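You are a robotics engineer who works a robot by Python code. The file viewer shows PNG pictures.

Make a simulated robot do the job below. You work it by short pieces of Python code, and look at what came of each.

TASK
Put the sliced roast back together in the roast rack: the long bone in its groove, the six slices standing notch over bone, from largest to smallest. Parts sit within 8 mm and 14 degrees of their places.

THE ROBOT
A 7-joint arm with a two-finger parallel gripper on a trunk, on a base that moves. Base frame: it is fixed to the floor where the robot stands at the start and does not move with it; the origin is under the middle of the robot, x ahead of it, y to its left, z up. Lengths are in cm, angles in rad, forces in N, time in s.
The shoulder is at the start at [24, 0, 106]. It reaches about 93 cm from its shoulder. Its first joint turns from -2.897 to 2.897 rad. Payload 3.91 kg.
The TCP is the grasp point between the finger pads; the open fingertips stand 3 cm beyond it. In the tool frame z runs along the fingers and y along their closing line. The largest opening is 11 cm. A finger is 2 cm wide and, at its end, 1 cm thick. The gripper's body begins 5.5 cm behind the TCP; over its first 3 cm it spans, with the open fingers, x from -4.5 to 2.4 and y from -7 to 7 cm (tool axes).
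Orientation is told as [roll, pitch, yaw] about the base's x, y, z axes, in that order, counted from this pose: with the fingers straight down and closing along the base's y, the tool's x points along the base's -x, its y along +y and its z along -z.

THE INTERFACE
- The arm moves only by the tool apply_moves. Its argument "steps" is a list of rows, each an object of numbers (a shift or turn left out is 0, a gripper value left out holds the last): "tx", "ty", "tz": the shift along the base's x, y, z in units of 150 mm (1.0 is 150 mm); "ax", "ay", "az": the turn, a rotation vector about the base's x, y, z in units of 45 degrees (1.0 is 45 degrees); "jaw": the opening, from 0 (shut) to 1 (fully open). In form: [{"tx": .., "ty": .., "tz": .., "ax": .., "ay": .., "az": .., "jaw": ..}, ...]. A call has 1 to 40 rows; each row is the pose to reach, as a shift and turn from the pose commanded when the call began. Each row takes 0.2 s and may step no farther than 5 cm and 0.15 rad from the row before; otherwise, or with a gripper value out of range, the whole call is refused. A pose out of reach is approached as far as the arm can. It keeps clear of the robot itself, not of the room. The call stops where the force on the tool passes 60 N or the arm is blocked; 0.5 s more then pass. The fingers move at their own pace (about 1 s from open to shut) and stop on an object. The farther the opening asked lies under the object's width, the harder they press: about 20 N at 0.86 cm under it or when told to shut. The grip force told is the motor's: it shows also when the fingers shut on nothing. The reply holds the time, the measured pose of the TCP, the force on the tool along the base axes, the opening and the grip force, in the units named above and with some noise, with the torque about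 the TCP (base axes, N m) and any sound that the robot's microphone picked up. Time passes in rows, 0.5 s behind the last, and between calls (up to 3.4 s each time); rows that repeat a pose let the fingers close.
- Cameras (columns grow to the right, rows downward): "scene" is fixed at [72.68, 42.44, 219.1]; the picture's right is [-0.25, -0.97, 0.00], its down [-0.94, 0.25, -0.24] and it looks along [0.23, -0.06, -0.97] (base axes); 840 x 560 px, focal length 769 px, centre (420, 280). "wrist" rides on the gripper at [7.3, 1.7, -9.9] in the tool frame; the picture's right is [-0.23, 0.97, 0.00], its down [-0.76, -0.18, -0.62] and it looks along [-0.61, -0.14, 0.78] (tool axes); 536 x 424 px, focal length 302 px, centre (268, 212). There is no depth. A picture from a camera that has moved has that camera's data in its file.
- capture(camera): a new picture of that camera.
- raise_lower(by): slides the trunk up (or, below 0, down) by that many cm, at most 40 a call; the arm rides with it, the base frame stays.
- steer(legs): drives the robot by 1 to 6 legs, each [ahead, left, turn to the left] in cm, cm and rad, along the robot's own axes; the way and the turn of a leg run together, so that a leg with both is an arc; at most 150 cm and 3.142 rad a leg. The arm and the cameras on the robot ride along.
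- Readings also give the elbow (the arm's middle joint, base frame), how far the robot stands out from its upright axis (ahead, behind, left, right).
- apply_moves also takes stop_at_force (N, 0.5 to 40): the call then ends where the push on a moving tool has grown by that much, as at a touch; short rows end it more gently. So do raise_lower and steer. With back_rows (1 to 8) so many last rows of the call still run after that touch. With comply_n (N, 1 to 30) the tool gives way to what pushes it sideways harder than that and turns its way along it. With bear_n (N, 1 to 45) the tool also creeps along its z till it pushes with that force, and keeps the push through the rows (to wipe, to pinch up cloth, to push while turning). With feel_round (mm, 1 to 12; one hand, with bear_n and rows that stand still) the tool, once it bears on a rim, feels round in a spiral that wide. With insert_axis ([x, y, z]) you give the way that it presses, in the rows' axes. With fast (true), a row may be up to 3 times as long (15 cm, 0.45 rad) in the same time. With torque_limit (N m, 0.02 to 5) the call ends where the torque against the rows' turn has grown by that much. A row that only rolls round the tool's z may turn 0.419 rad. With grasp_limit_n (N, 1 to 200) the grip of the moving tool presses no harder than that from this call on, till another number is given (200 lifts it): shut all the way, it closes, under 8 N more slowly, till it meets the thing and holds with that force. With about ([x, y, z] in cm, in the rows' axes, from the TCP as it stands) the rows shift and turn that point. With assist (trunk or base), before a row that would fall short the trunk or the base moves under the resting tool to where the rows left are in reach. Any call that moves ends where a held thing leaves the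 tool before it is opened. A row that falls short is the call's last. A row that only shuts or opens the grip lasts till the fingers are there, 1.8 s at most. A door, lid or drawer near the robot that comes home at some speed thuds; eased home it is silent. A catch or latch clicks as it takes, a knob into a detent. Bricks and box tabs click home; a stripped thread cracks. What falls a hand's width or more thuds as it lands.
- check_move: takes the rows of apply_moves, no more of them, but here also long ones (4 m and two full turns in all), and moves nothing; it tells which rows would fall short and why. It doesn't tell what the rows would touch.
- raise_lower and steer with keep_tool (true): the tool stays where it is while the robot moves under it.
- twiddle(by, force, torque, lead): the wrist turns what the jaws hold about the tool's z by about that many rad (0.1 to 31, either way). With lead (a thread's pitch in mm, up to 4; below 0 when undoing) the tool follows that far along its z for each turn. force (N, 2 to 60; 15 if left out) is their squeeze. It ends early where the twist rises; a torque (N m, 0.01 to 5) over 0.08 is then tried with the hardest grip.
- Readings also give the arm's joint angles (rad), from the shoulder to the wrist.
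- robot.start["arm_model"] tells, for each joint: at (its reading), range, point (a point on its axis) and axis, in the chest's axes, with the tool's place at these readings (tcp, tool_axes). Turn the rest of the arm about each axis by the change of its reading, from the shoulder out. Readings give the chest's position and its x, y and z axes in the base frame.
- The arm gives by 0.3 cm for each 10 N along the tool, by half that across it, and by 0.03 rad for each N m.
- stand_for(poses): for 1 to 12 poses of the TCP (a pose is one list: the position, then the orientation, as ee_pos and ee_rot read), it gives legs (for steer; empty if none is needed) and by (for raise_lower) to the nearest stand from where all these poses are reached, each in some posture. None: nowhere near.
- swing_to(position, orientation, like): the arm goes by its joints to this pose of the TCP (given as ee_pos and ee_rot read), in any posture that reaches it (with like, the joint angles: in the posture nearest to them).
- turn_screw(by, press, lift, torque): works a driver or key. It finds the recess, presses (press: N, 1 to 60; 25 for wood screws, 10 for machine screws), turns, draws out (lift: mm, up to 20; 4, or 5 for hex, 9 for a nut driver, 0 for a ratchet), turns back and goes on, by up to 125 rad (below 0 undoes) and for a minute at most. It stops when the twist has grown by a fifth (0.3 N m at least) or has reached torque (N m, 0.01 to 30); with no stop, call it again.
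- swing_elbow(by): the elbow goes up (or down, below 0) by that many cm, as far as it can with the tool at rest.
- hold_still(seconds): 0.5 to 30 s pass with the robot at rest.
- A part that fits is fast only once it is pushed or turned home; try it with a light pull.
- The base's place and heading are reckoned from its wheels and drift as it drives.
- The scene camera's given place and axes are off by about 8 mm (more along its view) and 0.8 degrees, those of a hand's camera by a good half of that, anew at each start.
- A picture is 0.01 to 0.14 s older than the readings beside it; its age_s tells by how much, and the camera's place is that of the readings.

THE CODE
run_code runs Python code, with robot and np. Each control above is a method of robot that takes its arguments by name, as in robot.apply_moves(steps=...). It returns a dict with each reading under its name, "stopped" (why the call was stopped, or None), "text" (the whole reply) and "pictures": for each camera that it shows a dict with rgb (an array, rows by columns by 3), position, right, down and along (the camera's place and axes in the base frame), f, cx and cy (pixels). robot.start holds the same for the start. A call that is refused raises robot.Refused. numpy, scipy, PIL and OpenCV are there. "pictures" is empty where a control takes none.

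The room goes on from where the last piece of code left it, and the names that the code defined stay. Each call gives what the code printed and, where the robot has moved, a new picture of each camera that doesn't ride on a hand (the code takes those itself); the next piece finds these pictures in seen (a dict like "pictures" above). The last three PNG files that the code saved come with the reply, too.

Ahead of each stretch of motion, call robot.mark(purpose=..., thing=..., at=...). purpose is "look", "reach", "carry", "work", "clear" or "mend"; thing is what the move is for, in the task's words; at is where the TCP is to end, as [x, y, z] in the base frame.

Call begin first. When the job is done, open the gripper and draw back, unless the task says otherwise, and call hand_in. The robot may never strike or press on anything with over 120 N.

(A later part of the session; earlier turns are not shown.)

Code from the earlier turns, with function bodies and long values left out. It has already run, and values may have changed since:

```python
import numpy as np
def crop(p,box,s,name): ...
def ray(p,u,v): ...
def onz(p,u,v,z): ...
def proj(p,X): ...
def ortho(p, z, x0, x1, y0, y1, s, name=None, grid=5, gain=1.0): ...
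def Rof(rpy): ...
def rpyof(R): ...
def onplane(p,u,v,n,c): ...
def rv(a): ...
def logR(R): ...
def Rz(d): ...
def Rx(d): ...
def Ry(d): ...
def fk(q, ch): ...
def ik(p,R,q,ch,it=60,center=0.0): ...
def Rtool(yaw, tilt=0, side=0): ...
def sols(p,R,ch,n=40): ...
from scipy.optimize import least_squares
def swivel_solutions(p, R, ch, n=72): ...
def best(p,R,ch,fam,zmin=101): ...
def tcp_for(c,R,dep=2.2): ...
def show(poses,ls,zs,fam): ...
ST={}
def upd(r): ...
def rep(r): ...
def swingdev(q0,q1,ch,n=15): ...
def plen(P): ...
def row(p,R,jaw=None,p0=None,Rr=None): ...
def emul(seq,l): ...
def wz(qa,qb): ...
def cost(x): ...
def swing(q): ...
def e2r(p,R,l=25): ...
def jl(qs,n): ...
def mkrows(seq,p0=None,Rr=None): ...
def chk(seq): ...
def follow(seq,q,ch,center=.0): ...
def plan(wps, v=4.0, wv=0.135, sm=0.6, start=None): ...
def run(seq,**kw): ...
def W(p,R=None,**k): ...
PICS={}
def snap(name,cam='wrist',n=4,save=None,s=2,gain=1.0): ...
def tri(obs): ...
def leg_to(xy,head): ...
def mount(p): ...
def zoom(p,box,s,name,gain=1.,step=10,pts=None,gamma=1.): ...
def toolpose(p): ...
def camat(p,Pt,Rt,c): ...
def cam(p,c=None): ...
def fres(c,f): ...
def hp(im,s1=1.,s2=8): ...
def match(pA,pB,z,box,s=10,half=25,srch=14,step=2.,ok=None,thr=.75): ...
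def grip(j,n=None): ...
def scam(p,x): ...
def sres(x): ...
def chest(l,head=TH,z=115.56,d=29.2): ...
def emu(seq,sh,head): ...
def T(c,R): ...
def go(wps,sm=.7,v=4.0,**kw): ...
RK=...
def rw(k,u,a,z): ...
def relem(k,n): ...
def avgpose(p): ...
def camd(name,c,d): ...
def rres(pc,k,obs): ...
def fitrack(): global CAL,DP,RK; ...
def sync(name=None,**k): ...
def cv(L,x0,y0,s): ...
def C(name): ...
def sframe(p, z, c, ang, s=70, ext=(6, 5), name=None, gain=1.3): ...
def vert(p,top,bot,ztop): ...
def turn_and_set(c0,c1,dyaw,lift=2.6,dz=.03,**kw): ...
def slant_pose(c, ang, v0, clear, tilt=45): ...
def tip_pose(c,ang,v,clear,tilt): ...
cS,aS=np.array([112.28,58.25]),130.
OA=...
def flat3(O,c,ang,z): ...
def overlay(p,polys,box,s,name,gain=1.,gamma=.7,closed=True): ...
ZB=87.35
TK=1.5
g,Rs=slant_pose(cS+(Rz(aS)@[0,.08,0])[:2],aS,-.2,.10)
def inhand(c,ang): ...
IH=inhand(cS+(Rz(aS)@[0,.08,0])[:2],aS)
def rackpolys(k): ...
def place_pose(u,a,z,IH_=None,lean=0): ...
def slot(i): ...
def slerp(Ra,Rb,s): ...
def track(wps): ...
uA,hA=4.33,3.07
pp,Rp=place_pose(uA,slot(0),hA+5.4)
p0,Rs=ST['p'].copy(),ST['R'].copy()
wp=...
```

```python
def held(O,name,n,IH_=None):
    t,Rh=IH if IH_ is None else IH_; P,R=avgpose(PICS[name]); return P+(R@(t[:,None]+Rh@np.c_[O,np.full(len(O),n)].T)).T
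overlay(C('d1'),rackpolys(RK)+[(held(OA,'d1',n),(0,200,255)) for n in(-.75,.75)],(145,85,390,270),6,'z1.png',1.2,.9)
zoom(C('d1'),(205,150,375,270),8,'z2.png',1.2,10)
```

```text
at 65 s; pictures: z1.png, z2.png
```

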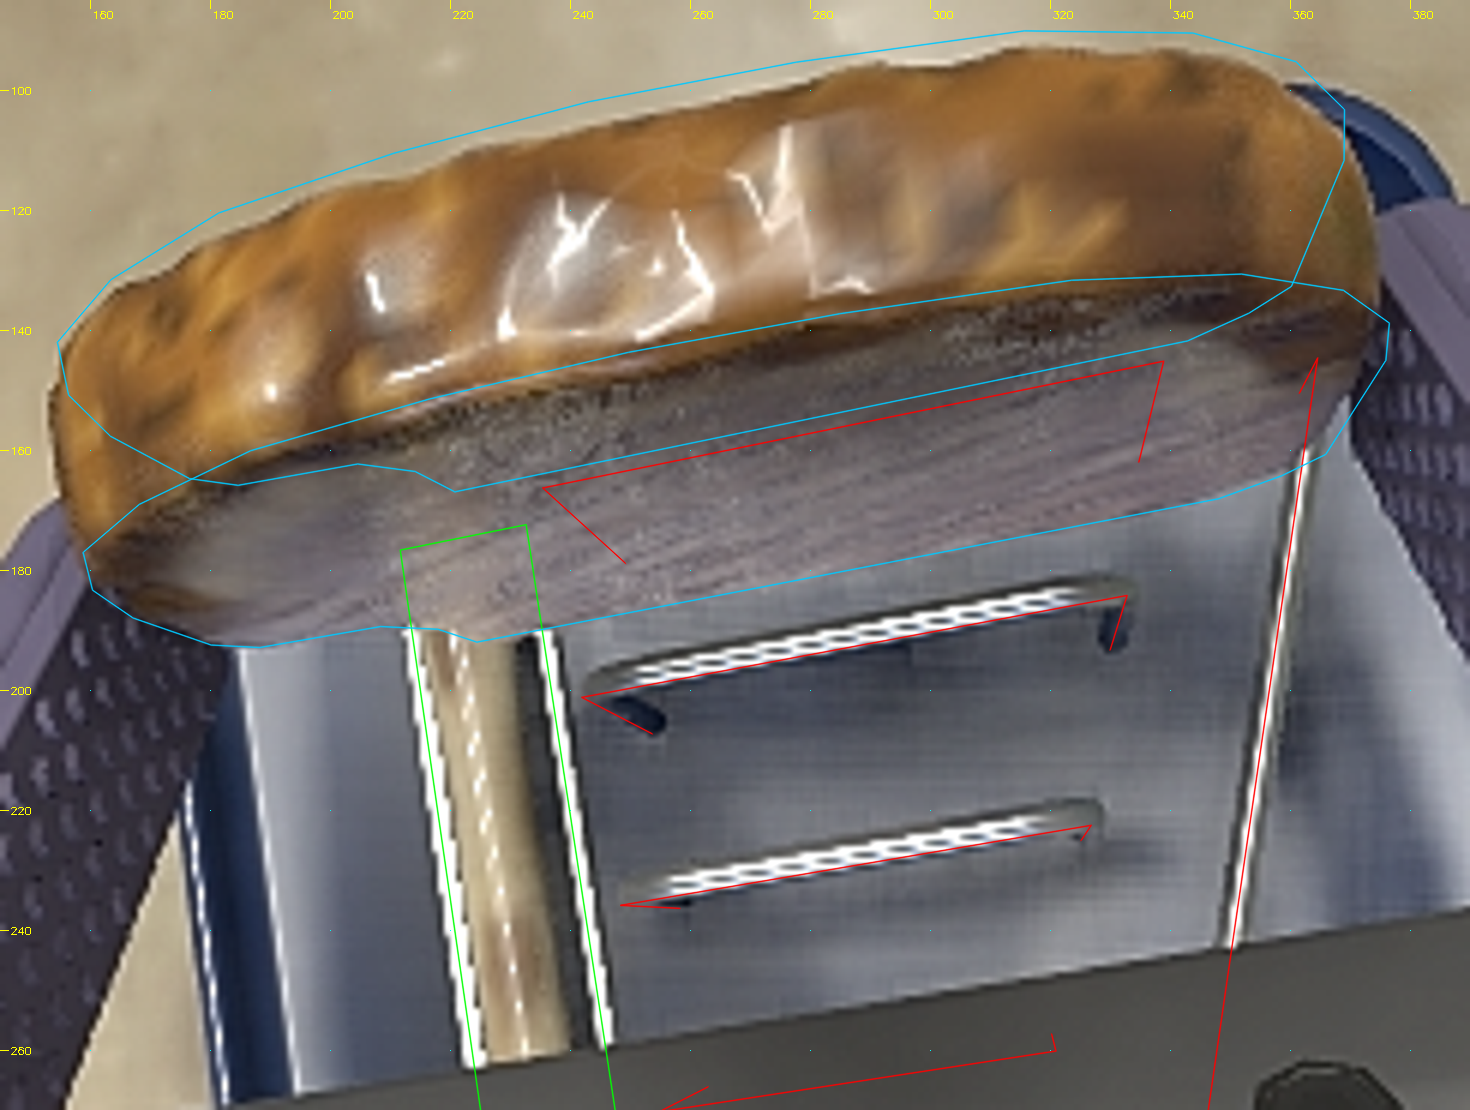

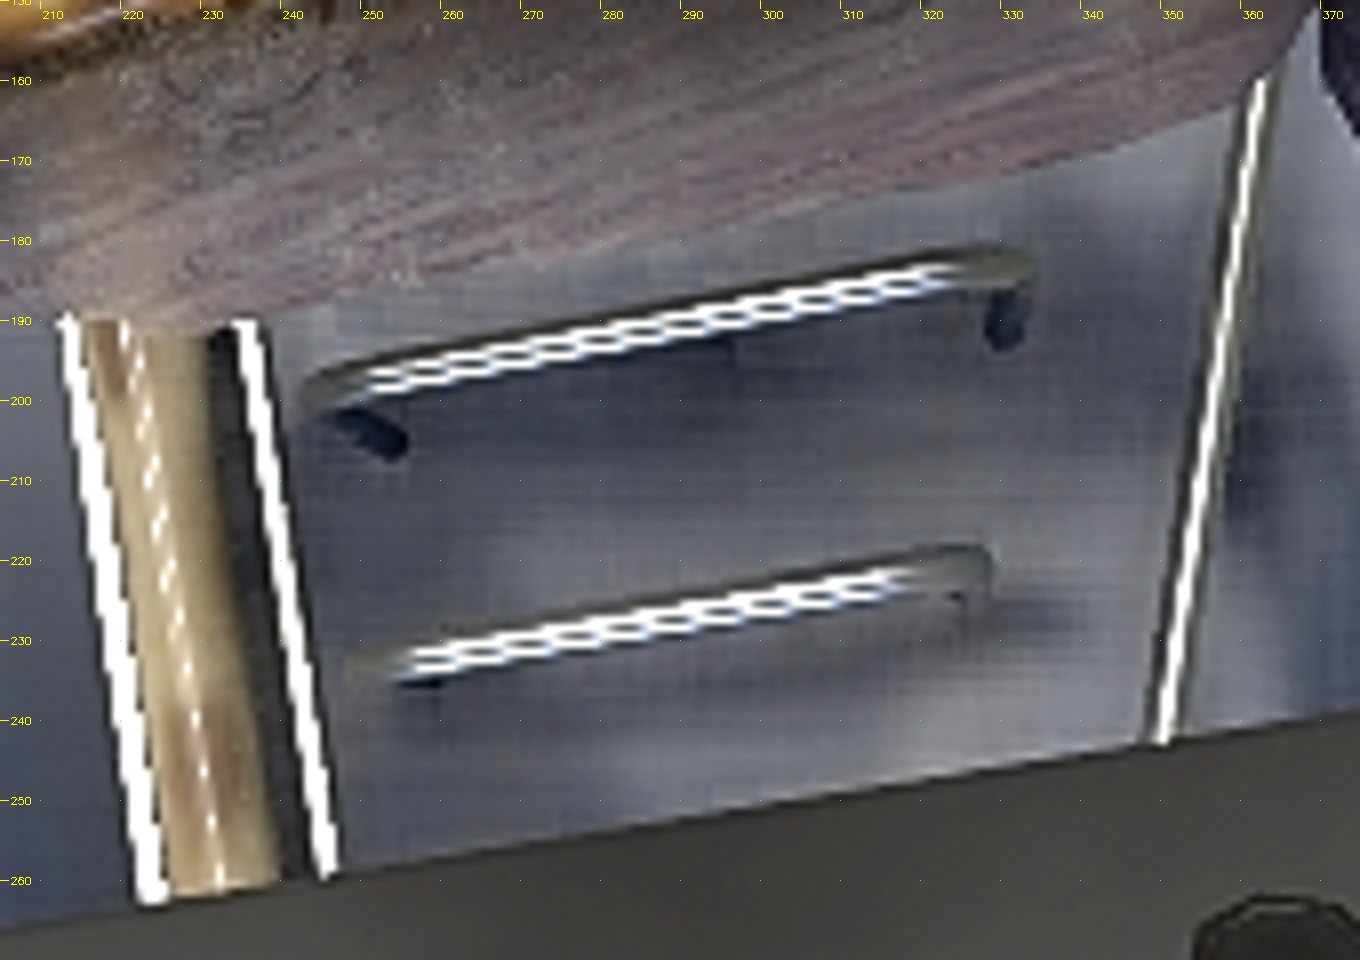

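```python
def refit(name,obs):
    pc=C(name); k0=dict(RK)
    def f(x):
        k=dict(k0); k['x']+=x[0];k['y']+=x[1];k['yaw']+=x[2]; return np.r_[rres(pc,k,obs)/.5,x/[.3,.3,.6]]
    s=least_squares(f,np.zeros(3)); RK['x']+=s.x[0];RK['y']+=s.x[1];RK['yaw']+=s.x[2]; print('rack shift',s.x.round(2),'res',(s.fun[:-3]*.5).round(1))
refit('d1',cv([('T1',380,380),('T1',930,274),('T2',420,662),('T2',890,581),('go',68,325),('go',152,890),('gi',243,330),('gi',326,865),('rt',1261,95),('rt',1163,730),('N1',392,445),('F1',1004,333)],205,150,8))
def where():
    t,Rh=IH; M=Rz(-RK['yaw']); return (M@(ST['p']+ST['R']@t-rw(RK,0,0,0))).round(2),np.degrees(logR(M@ST['R']@Rh@np.array([[1,0,0],[0,0,1],[0,-1,0.]]))).round(1)
print(where())
g,Rp=place_pose(uA,slot(0),hA+.4)
r=go([W(g+[0,0,4.2],Rp,v=.5),W(g+[0,0,2.5],Rp,v=.5),W(g,Rp,v=.5)],sm=.4,stop_at_force=3)
sync('d2',save='w.png',gain=1.2); print(where())
```

```text
rack shift [ 0.02  0.11 -0.06] res [ 0.1 -0.4  0.2  0.1  0.5  0.1  0.5  0.2 -0.6 -0.  -0.2  0.1 -0.4  0.2]
(array([4.45, 5.48, 8.5 ]), array([-0.,  0.,  0.]))
12 rows
stop: None | p [75.24, 0.29, 91.02] rot [0.004, 0.775, -1.48] | F [-0.3, 0.7, -0.1] M [-0.01, 0.02, -0.02] | open 9.71 grip 12.0 
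 q [1.536, 1.354, -1.62, 1.625, -1.04, 1.749, -1.81] elbow [41.9, -3.51, 107.98] base [24.99, 38.55, -0.304] chest [38.38, 34.51, 115.67]
(array([4.24, 5.35, 3.43]), array([-0.2, -0. ,  0. ]))
at 68 s; pictures: scene, w.png
```

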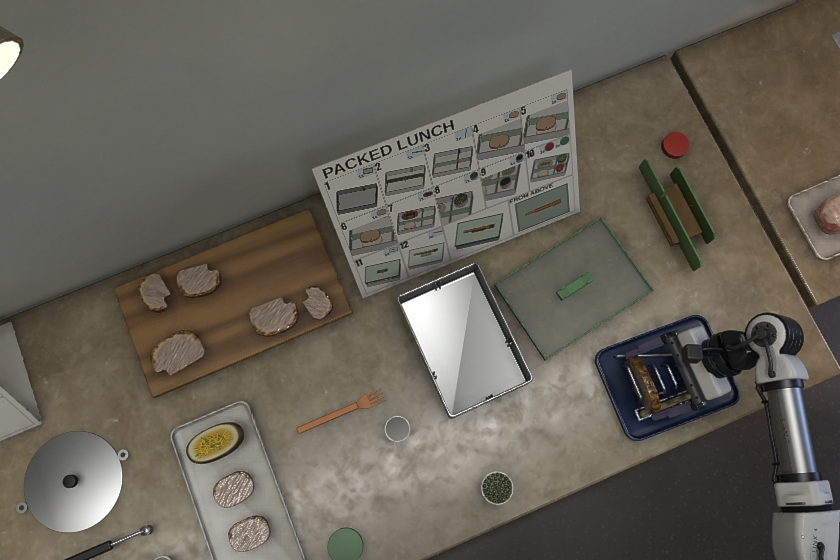

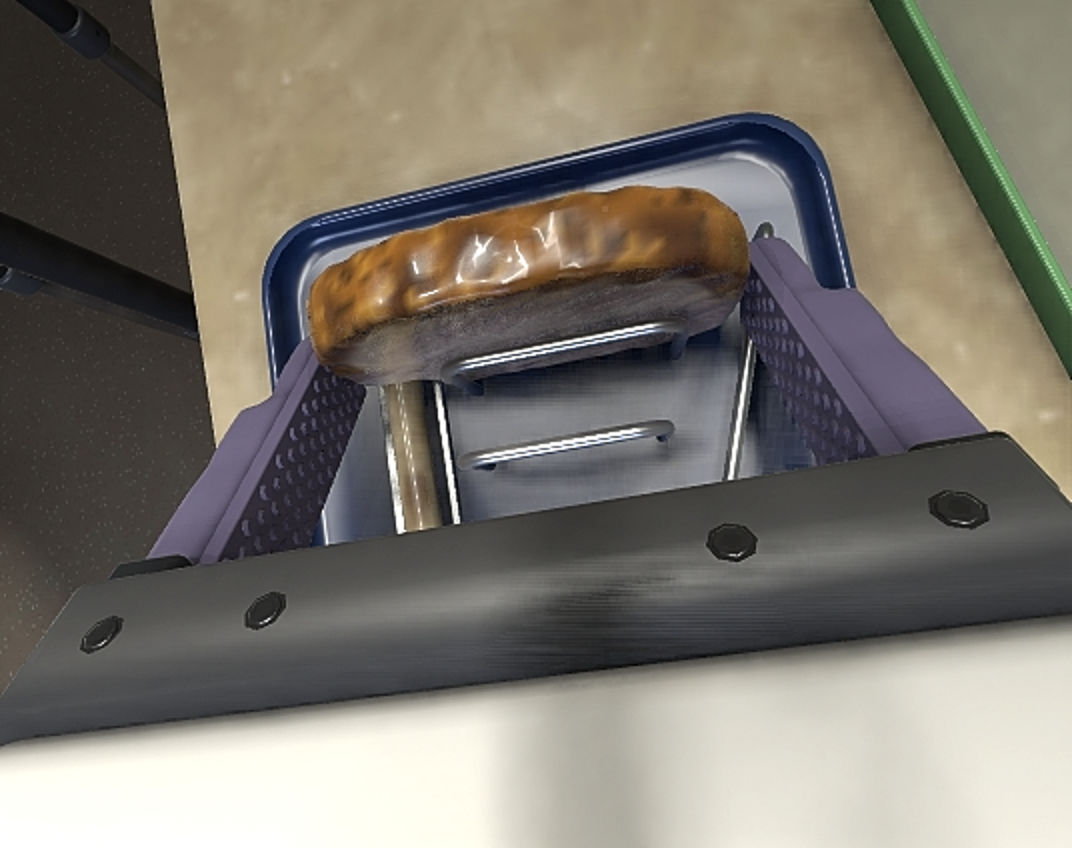

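```python
robot.mark(purpose='clear',thing='the largest slice',at=(ST['p']-ST['R'][:,2]*4+[0,0,2]).round(1).tolist())
r=grip(10.8); sync('d3',save='w2.png',gain=1.2)
```

```text
stop: None | p [75.23, 0.27, 90.98] rot [0.005, 0.784, -1.479] | F [-0.3, 0.3, -0.3] M [-0.01, -0.01, -0.03] | open 10.81 grip 0.0 
 q [1.536, 1.351, -1.62, 1.62, -1.035, 1.751, -1.815] elbow [42.05, -3.1, 107.63] base [24.99, 38.55, -0.304] chest [38.38, 34.52, 115.67]
at 69 s; pictures: scene, w2.png
```

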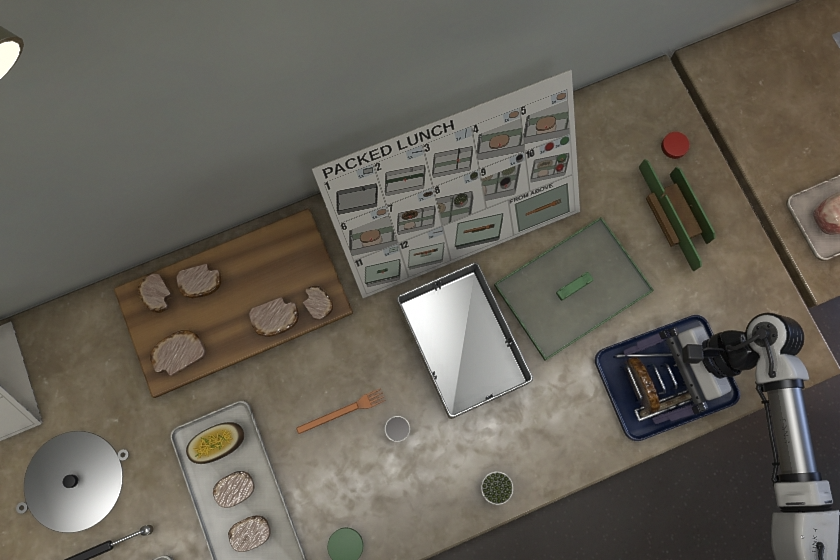

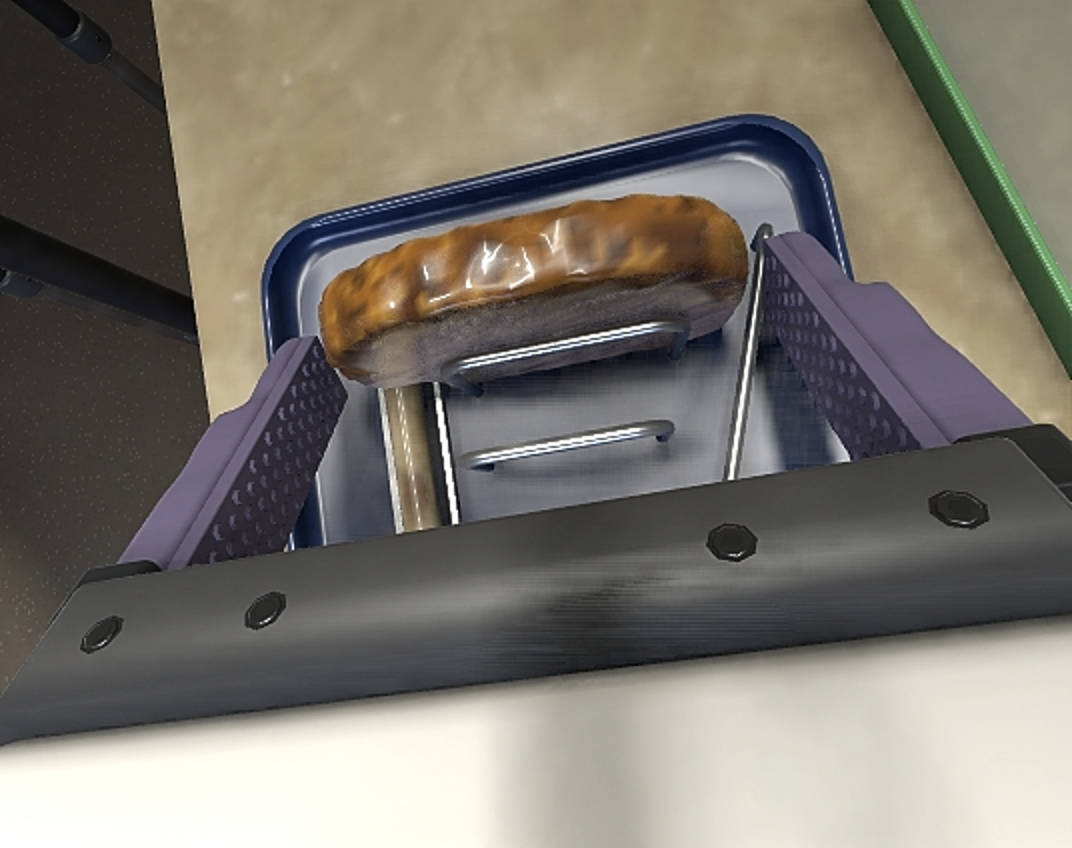

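```python
def leave():
    p0,R_=ST['p'].copy(),ST['R'].copy()
    return [W(p0-R_[:,2]*2+[0,0,1.2],v=1.6),W(p0-R_[:,2]*3+[0,0,8],v=3)],p0,R_
cS,aS=np.array([101.1,76.45]),17.
pv,Rv=tip_pose(cS,aS,0,.3,-12); pv=pv-Rv[:,2]*4.8
wp,p0,R_=leave()
wp+=[W([81,16,104],slerp(R_,Rv,.3)),W([93,58,103],slerp(R_,Rv,.85)),W(pv-Rv[:,2]*2.5,Rv),W(pv,Rv,v=2)]
track(wp)
robot.mark(purpose='reach',thing='the second largest slice',at=(pv+Rv[:,2]*4.8).round(1).tolist())
r=go(wp,sm=.8); sync('e1',save='w.png',gain=1.2)
sframe(C('e1'),88.65,cS,aS,90,name='o.png',gain=1.1)
```

```text
[ 1.53  1.41 -1.63  1.6  -0.98  1.75 -1.83] el [ 42.  -4. 110.] wr [ 76. -15. 107.] tcp [75. -0. 93.]
[ 1.54  1.58 -1.56  1.69 -0.81  1.71 -1.68] el [ 42.  -4. 116.] wr [ 77. -13. 116.] tcp [ 76.   1. 102.]
[ 1.49  1.71 -1.52  2.12 -0.86  1.25 -1.01] el [ 43.  -4. 121.] wr [ 79.   4. 120.] tcp [ 81.  16. 104.]
[ 1.16  1.89 -1.52  2.32 -1.11  0.92 -0.19] el [ 55.  -2. 127.] wr [ 81.  22. 122.] tcp [ 85.  31. 104.]
[ 0.59  1.97 -1.58  2.2  -1.4   0.98  0.65] el [ 71.   8. 130.] wr [ 85.  41. 122.] tcp [ 90.  47. 103.]
[ 0.03  1.87 -1.65  1.8  -1.51  1.25  1.04] el [ 82.  24. 126.] wr [ 90.  59. 122.] tcp [ 94.  62. 102.]
[-0.44  1.71 -1.72  1.21 -1.57  1.37  1.05] el [ 83.  40. 120.] wr [ 95.  74. 118.] tcp [99. 75. 97.]
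29 rows
stop: None | p [99.58, 75.85, 95.66] rot [-0.004, 0.209, -2.841] | F [0.0, 0.8, -0.2] M [-0.02, 0.03, 0.03] | open 10.81 grip 0.1 
 q [-0.485, 1.742, -1.84, 1.154, -1.482, 1.288, 1.031] elbow [82.25, 41.22, 120.83] base [24.99, 38.55, -0.304] chest [38.4, 34.54, 115.49]
at 75 s; pictures: scene, w.png, o.png
```

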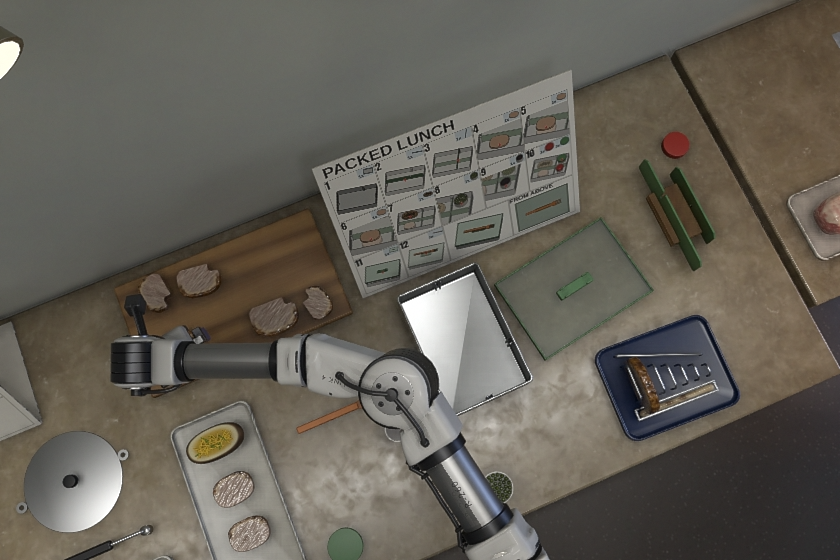

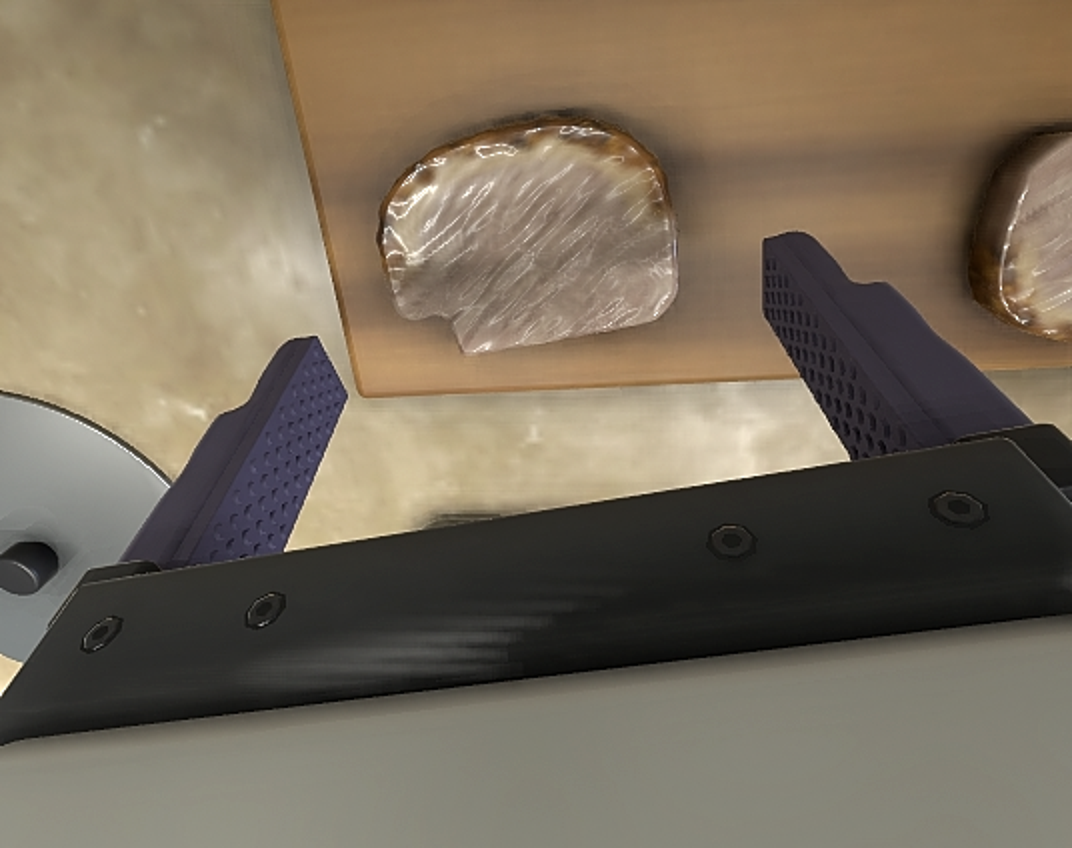

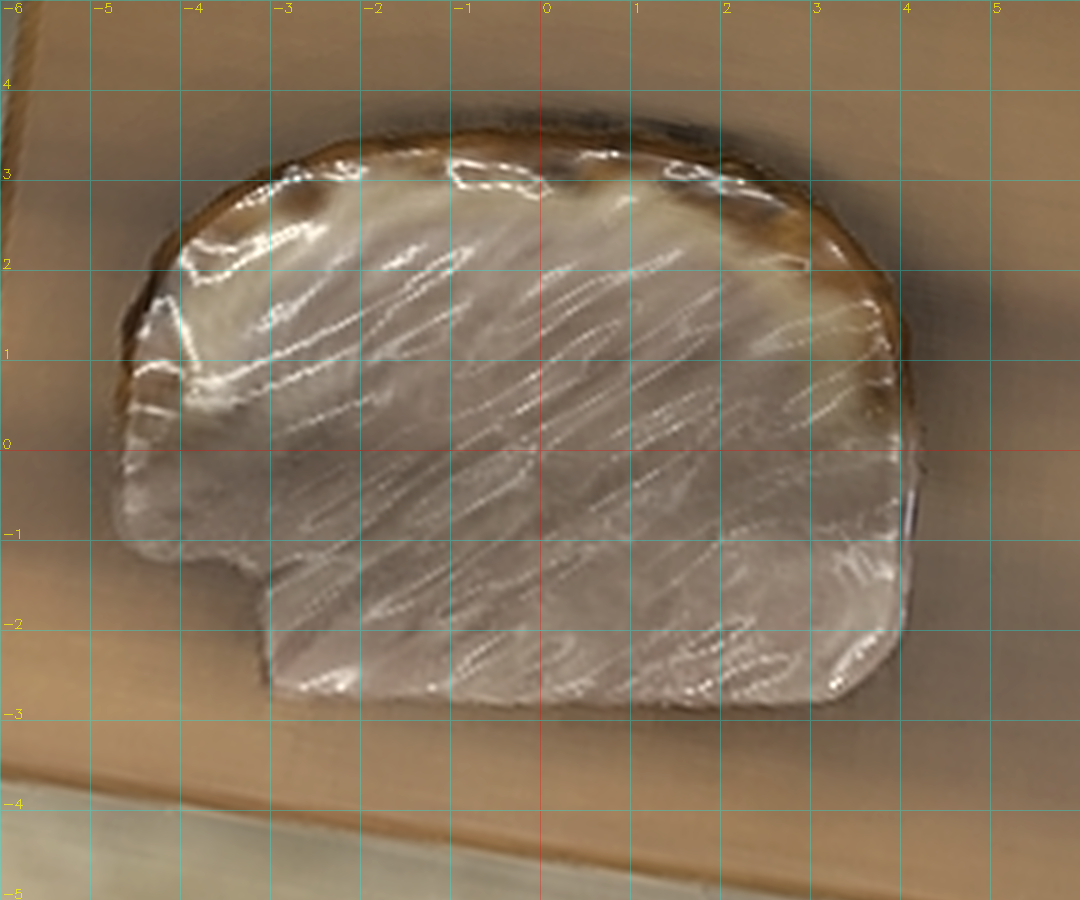

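```python
def shift(c,ang,du,dv): return c+(Rz(ang)@[dv,-du,0])[:2]
def outline(wd,ht,h0):
    # A's outline stretched to another size; origin at mid-width, h0 above the flat bottom
    O=OA.copy(); h=O[:,1]+3.07; u=O[:,0]+4.85
    u2=np.where(np.arange(len(O))>=18,u,u*wd/9.65); u2[0]=u[0]; u2[1:3]=wd-(9.65-u[1:3])
    h2=np.where(h<=2,h,2+(h-2)*(ht-2)/(6.92-2)); return np.c_[u2-wd/2,h2-h0]
cS,aS=shift(cS,17,-.29,0),15.9; OB=outline(8.92,6.37,2.79)
g,Rg=tip_pose(cS,aS,0,.27,-12)
r=go([W(g-Rg[:,2]*1.8,Rg,jaw=10.0,v=1.5),W(g,Rg,v=.7)],sm=.5)
assert not r['stopped'] and abs(r['wrist_force'][2])<3
r=grip(0,10); sync('e2'); assert 8.6<r['opening']<9.3
c2S=np.array([111.7,59.8])
robot.mark(purpose='carry',thing='the second largest slice',at=[112.1,59.3,90.8])
r,e=turn_and_set(cS,c2S,130-aS,lift=2.9)
sync('e3',save='w.png',gain=1.2); print(ST['p'],e)
cS,aS=c2S,130.
sframe(C('e3'),88.65,cS,aS,80,name='o.png',gain=1.2)
```

```text
7 rows
stop: None | p [100.43, 76.53, 90.6] rot [0.0, 0.205, -2.866] | F [-0.2, -0.5, -0.3] M [0.02, -0.02, 0.02] | open 10.02 grip 0.2 
 q [-0.529, 1.665, -1.88, 1.073, -1.517, 1.237, 1.031] elbow [82.22, 42.67, 118.03] base [24.99, 38.55, -0.304] chest [38.4, 34.55, 115.49]
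stop: None | p [100.43, 76.52, 90.6] rot [0.0, 0.205, -2.866] | F [-0.1, 0.4, 0.1] M [0.01, 0.04, 0.0] | open 8.97 grip 8.4 
 q [-0.529, 1.665, -1.88, 1.073, -1.517, 1.237, 1.031] elbow [82.22, 42.67, 118.03] base [24.99, 38.55, -0.304] chest [38.4, 34.55, 115.49]
21 rows
stop: None | p [112.14, 59.3, 90.62] rot [0.0, 0.206, -0.881] | F [0.1, -0.2, -0.1] M [0.02, -0.02, 0.02] | open 8.97 grip 8.7 
 q [-0.391, 1.522, -1.649, 0.527, -1.321, 1.506, -1.66] elbow [83.57, 38.03, 113.4] base [24.99, 38.55, -0.304] chest [38.41, 34.55, 115.49]
[112.10540385  59.37603636  90.57959599] [112.10762988  59.32814864  90.59790773]
at 83 s; pictures: scene, w.png, o.png
```

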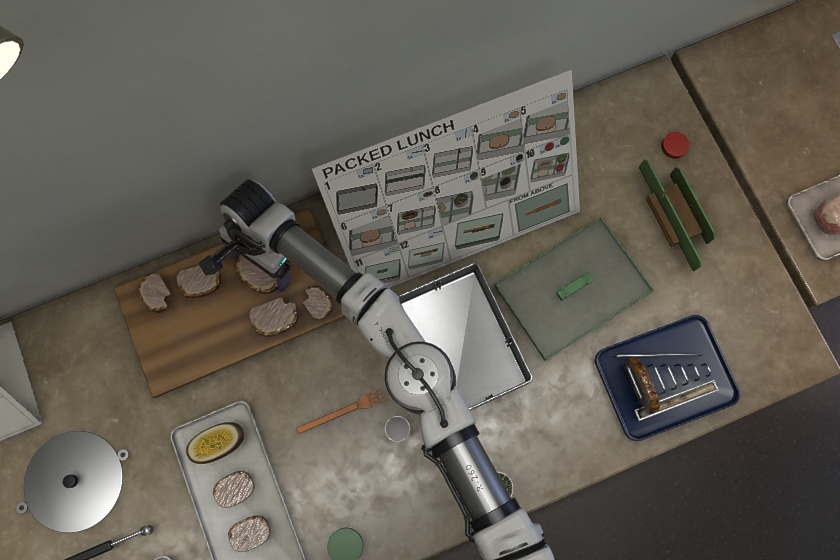

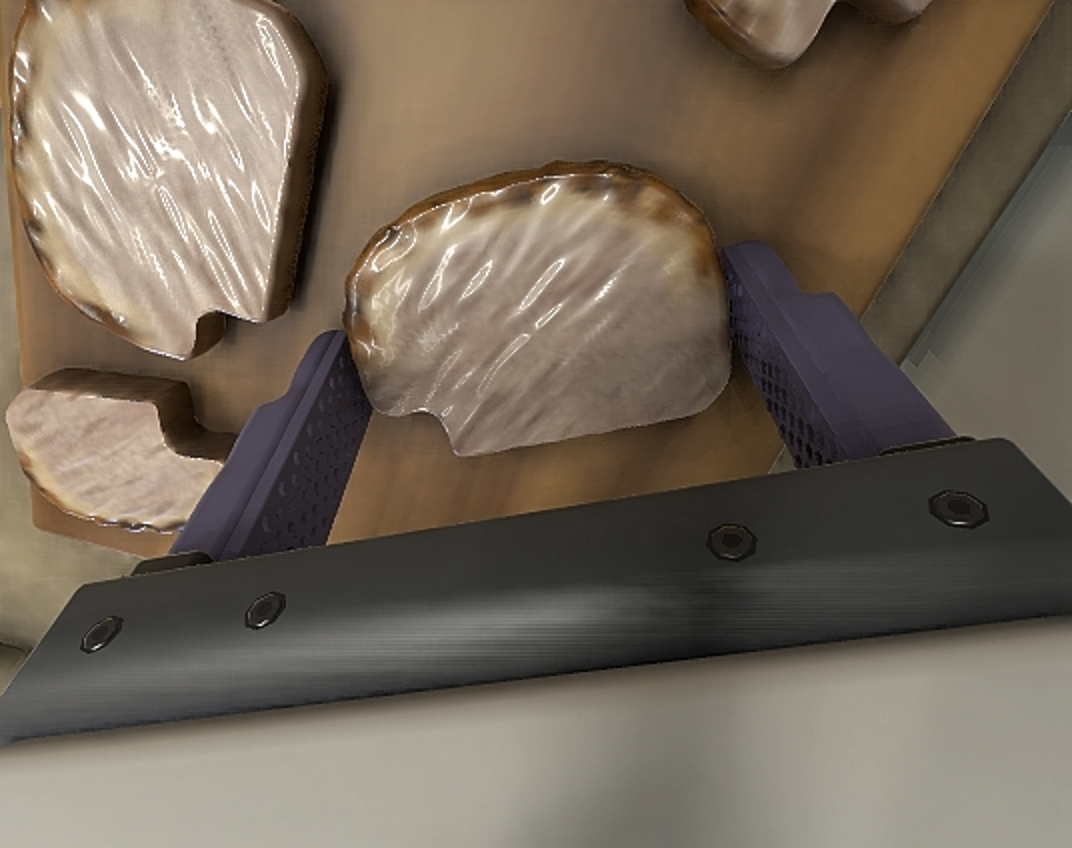

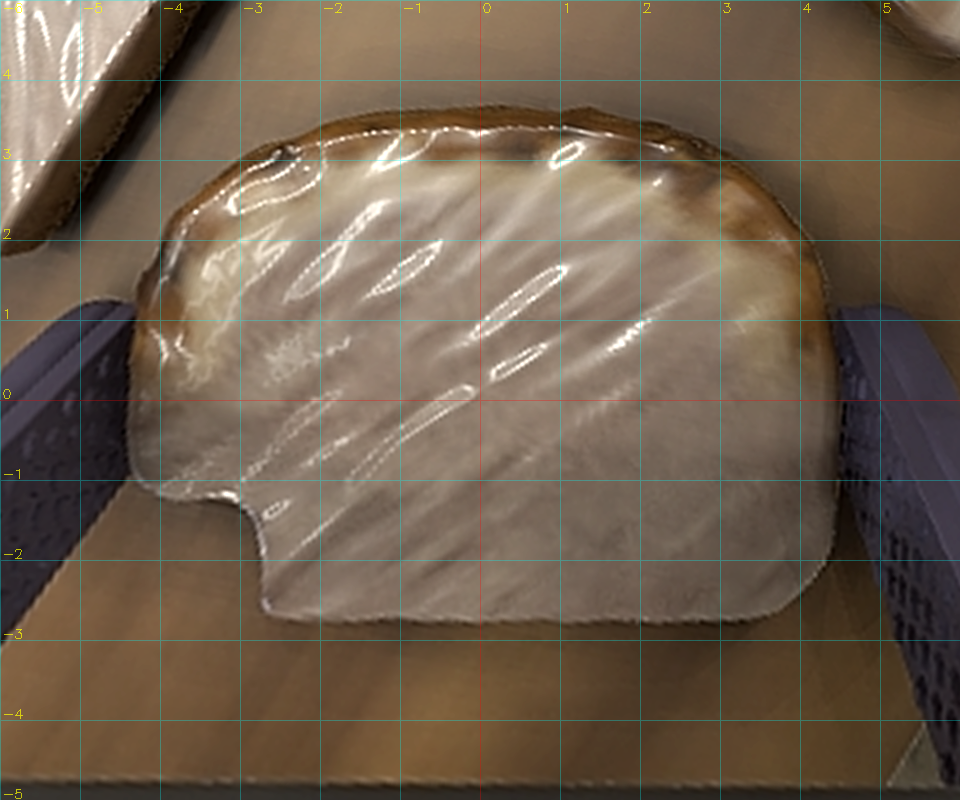

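```python
def regrip(cS,aS,v0,wd,t0=-12):
    g,Rs=slant_pose(cS,aS,v0,.13)
    r=grip(min(11,wd+1.0))
    wp=[W(*tip_pose(cS,aS,(v0-.707)*(t-t0)/(45-t0),.42,t)) for t in np.linspace(t0,45,5)[1:]]+[W(g,Rs,v=.25)]
    r=go(wp,sm=.5); sync('tmp'); d=ST['p']-g; print('off',d.round(2))
    if abs(d[2])>.13 or np.linalg.norm(d[:2])>.3:
        r=run([(g,Rs,ST['jaw']),(g,Rs,ST['jaw'])]); sync(); print('off',(ST['p']-g).round(2))
    assert abs(r['wrist_force'][2])<3
    return grip(0,12)
cS,aS=shift(cS,aS,.04,.04),129.7
robot.mark(purpose='reach',thing='the second largest slice',at=slant_pose(cS,aS,0,.13)[0].round(1).tolist())
r=regrip(cS,aS,-.05,8.95); sync('e4')
IH=inhand(cS,aS); print(IH[0])
overlay(C('e4'),[(held(OB,'e4',n),(0,200,255)) for n in(-.75,.75)],(145,85,390,220),6,'z1.png',1.3,.6)
```

```text
stop: None | p [112.16, 59.28, 90.61] rot [-0.001, 0.205, -0.877] | F [1.3, 0.2, 0.2] M [0.01, 0.02, -0.01] | open 10.0 grip 0.1 
 q [-0.394, 1.522, -1.649, 0.522, -1.321, 1.508, -1.667] elbow [83.57, 38.03, 113.4] base [24.99, 38.55, -0.304] chest [38.41, 34.55, 115.49]
10 rows
stop: None | p [110.81, 60.88, 90.27] rot [-0.001, -0.789, -0.873] | F [0.0, 0.3, 0.4] M [0.02, -0.03, 0.02] | open 10.0 grip 0.2 
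 q [-0.574, 1.648, -2.129, 0.887, -1.862, 1.548, -1.063] elbow [81.88, 44.2, 116.39] base [24.99, 38.55, -0.304] chest [38.4, 34.55, 115.49]
off [-0.08 -0.01 -0.05]
stop: None | p [110.82, 60.88, 90.28] rot [-0.001, -0.789, -0.873] | F [-0.6, -0.6, -0.5] M [0.01, 0.04, 0.01] | open 8.95 grip 11.0 
 q [-0.574, 1.648, -2.131, 0.887, -1.862, 1.548, -1.063] elbow [81.88, 44.2, 116.39] base [24.99, 38.55, -0.304] chest [38.41, 34.55, 115.49]
[0.5454737  0.05727196 2.51396138]
at 87 s; pictures: scene, z1.png
```

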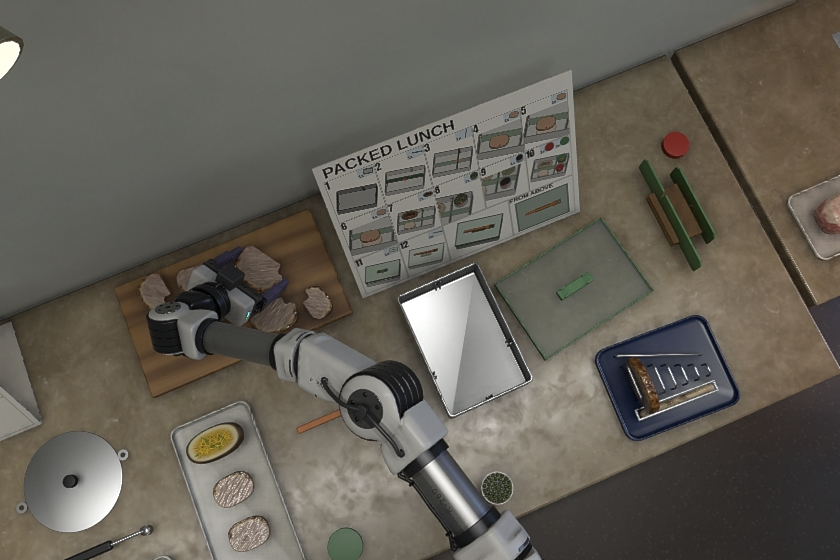

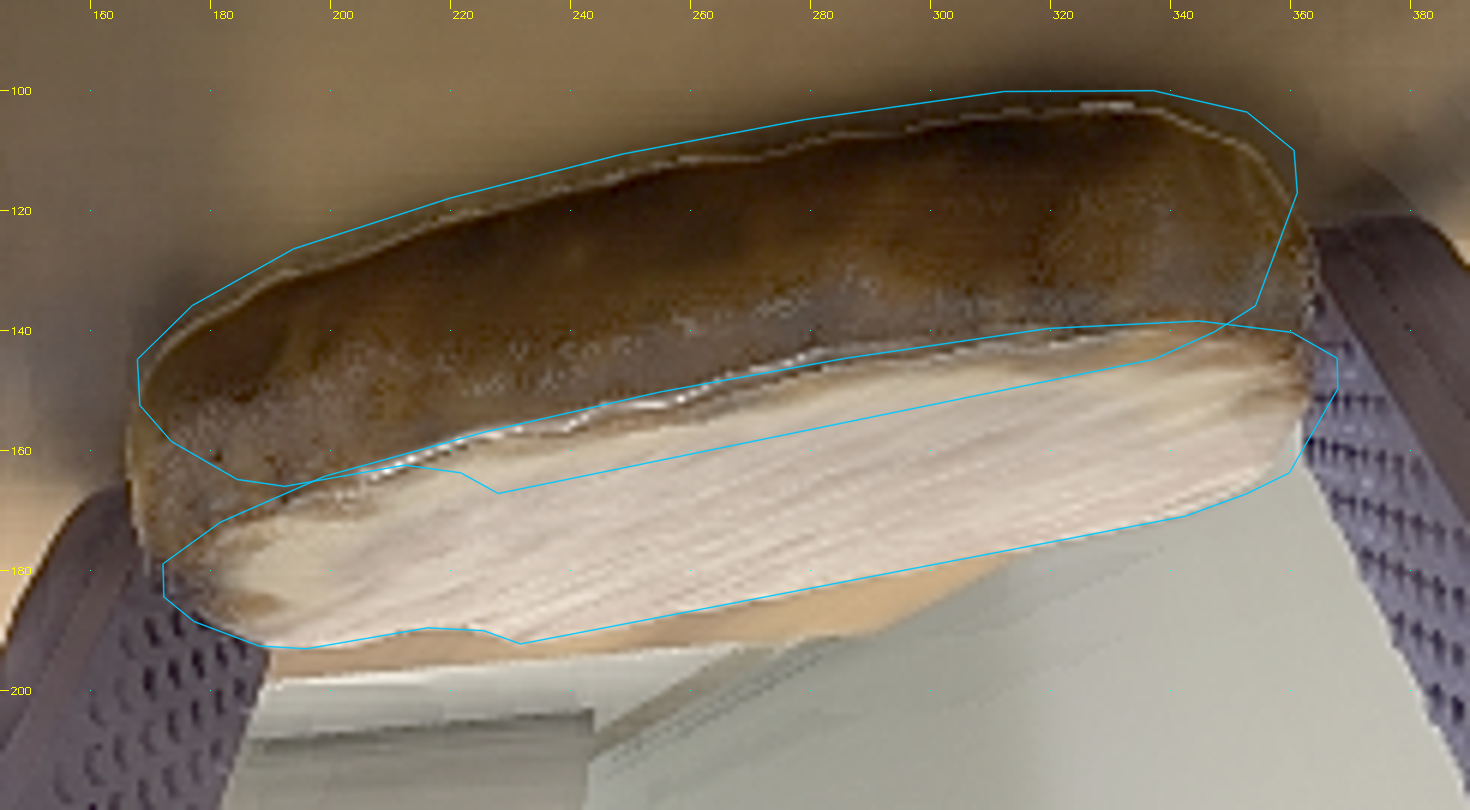

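```python
def carry(i,wd,h0,O,name,thing,mid=[92,42,104]):
    global IH
    t=IH[0].copy(); t[1]=0; IH=(t,IH[1])
    hh=RK['h0']+(RK['h6']-RK['h0'])*i/6
    pp,Rp=place_pose(wd/2-.5,slot(i),h0+hh+1.2); top=place_pose(wd/2-.5,slot(i),h0+8.3)[0]
    p0,Rs=ST['p'].copy(),ST['R'].copy()
    wp=[W(p0+[-.2,.1,3],v=1.5),W(p0+[-4,-1,8],slerp(Rs,Rp,.08)),W(mid,slerp(Rs,Rp,.42)),W(top+[2,6,3],slerp(Rs,Rp,.96)),W(top+[0,-.3,0],Rp,v=3),W(pp,Rp,v=1.6)]
    robot.mark(purpose='carry',thing=thing,at=place_pose(wd/2-.5,slot(i),h0+.5)[0].round(1).tolist())
    r=go(wp,sm=.7); sync(name); print(where(),'goal',wd/2-.5,slot(i))
    overlay(C(name),rackpolys(RK)+[(held(O,name,n),(0,200,255)) for n in(-.75,.75)],(145,85,390,270),6,'z1.png',1.2,.9)
    zoom(C(name),(205,150,375,270),8,'z2.png',1.2,10)
carry(1,8.95,2.79,OB,'f1','the second largest slice')
```

```text
27 rows
stop: None | p [74.93, -1.7, 95.61] rot [0.003, 0.784, -1.485] | F [-0.5, -0.3, -0.2] M [-0.02, 0.02, 0.04] | open 8.95 grip 10.6 
 q [1.522, 1.452, -1.593, 1.578, -0.937, 1.785, -1.826] elbow [41.96, -4.09, 111.29] base [24.99, 38.55, -0.304] chest [38.33, 34.48, 115.74]
(array([3.85, 3.36, 7.73]), array([ 0.1,  0. , -0.2])) goal 3.9749999999999996 3.3090152372727406
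at 92 s; pictures: scene, z1.png, z2.png
```

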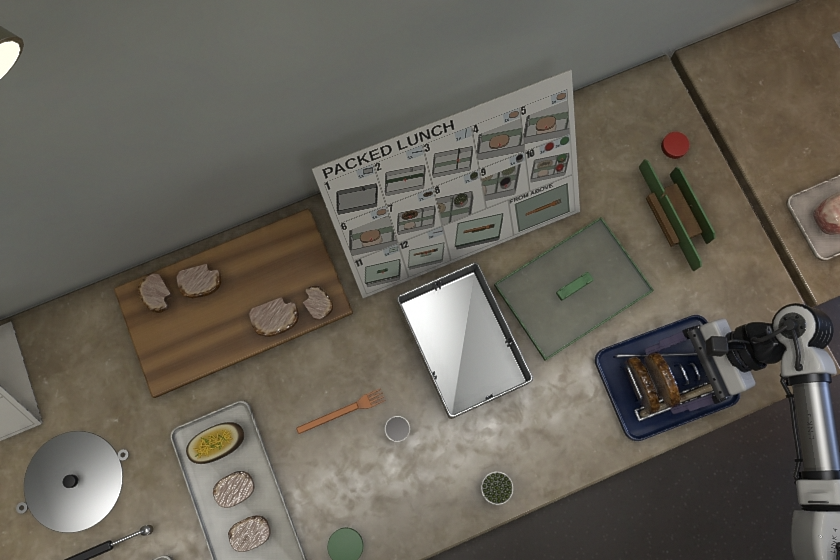

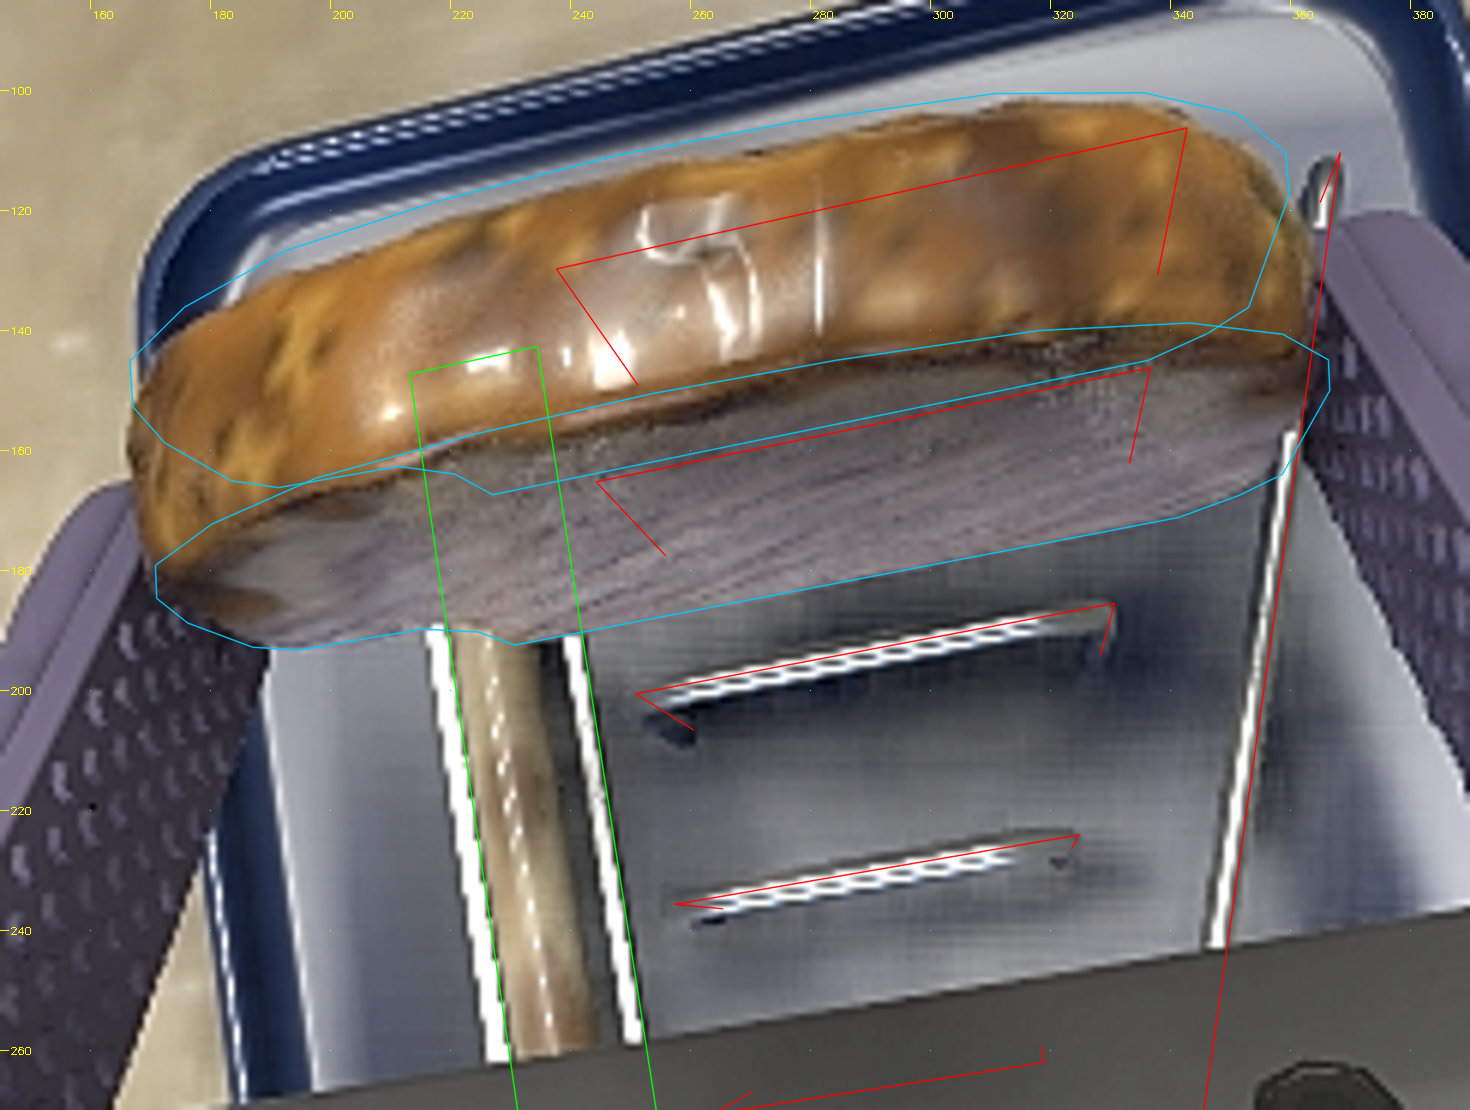

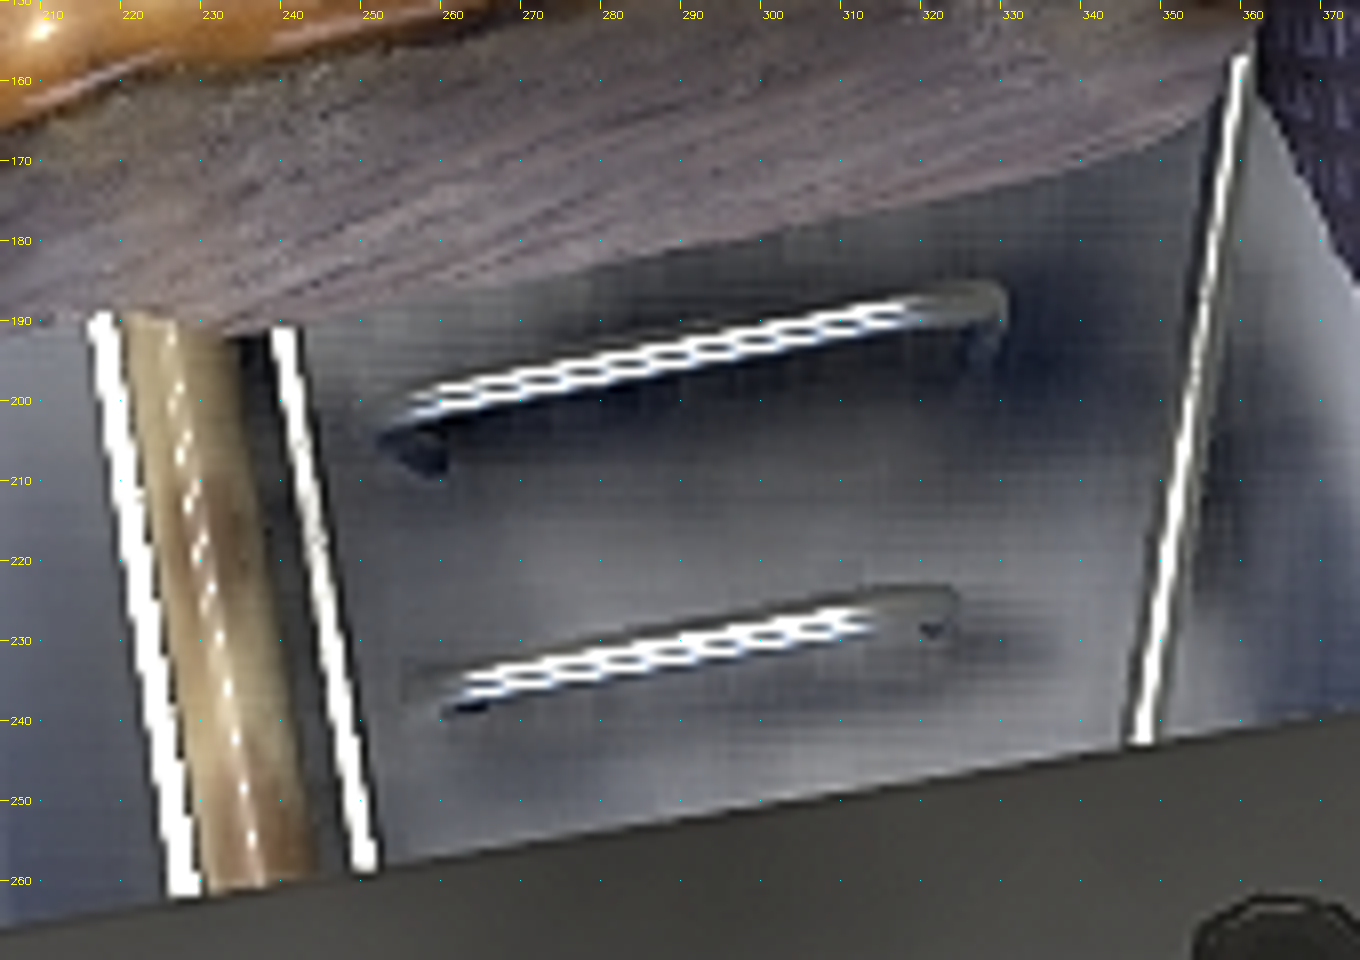

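```python
refit('f1',cv([('T2',430,402),('T2',890,314),('T3',480,688),('T3',850,622),('go',101,322),('go',183,885),('gi',284,338),('gi',365,860),('rt',1240,70),('rt',1143,730),('N2',430,460)],205,150,8))
print(where())
def insert(i,wd,h0,above,name):
    g,Rp=place_pose(wd/2-.5,slot(i)+.05,h0+above); dz=ST['p'][2]-g[2]
    r=go([W(g+[0,0,dz-.8],Rp,v=.5),W(g,Rp,v=.5)],sm=.4,stop_at_force=3)
    sync(name,save='w.png',gain=1.2); print(where(),'goal',wd/2-.5,slot(i),h0+above); return r
r=insert(1,8.95,2.79,.4,'f2')
```

```text
rack shift [-0.13 -0.08 -0.06] res [ 0.  -0.2  0.5  0.1  0.1  0.1 -0.1 -0.2 -0.2  0.1  0.2  0.4]
(array([3.99, 3.44, 7.73]), array([ 0.1,  0. , -0.1]))
11 rows
stop: None | p [75.27, -1.73, 91.08] rot [0.003, 0.784, -1.485] | F [-1.2, -0.1, -0.1] M [0.0, 0.03, 0.0] | open 8.95 grip 10.9 
 q [1.515, 1.393, -1.644, 1.546, -1.005, 1.754, -1.873] elbow [42.67, -3.55, 108.97] base [24.99, 38.55, -0.304] chest [38.34, 34.47, 115.74]
(array([4.13, 3.48, 3.15]), array([ 0.1,  0. , -0.1])) goal 3.9749999999999996 3.3090152372727406 3.19
at 95 s; pictures: scene, w.png
```

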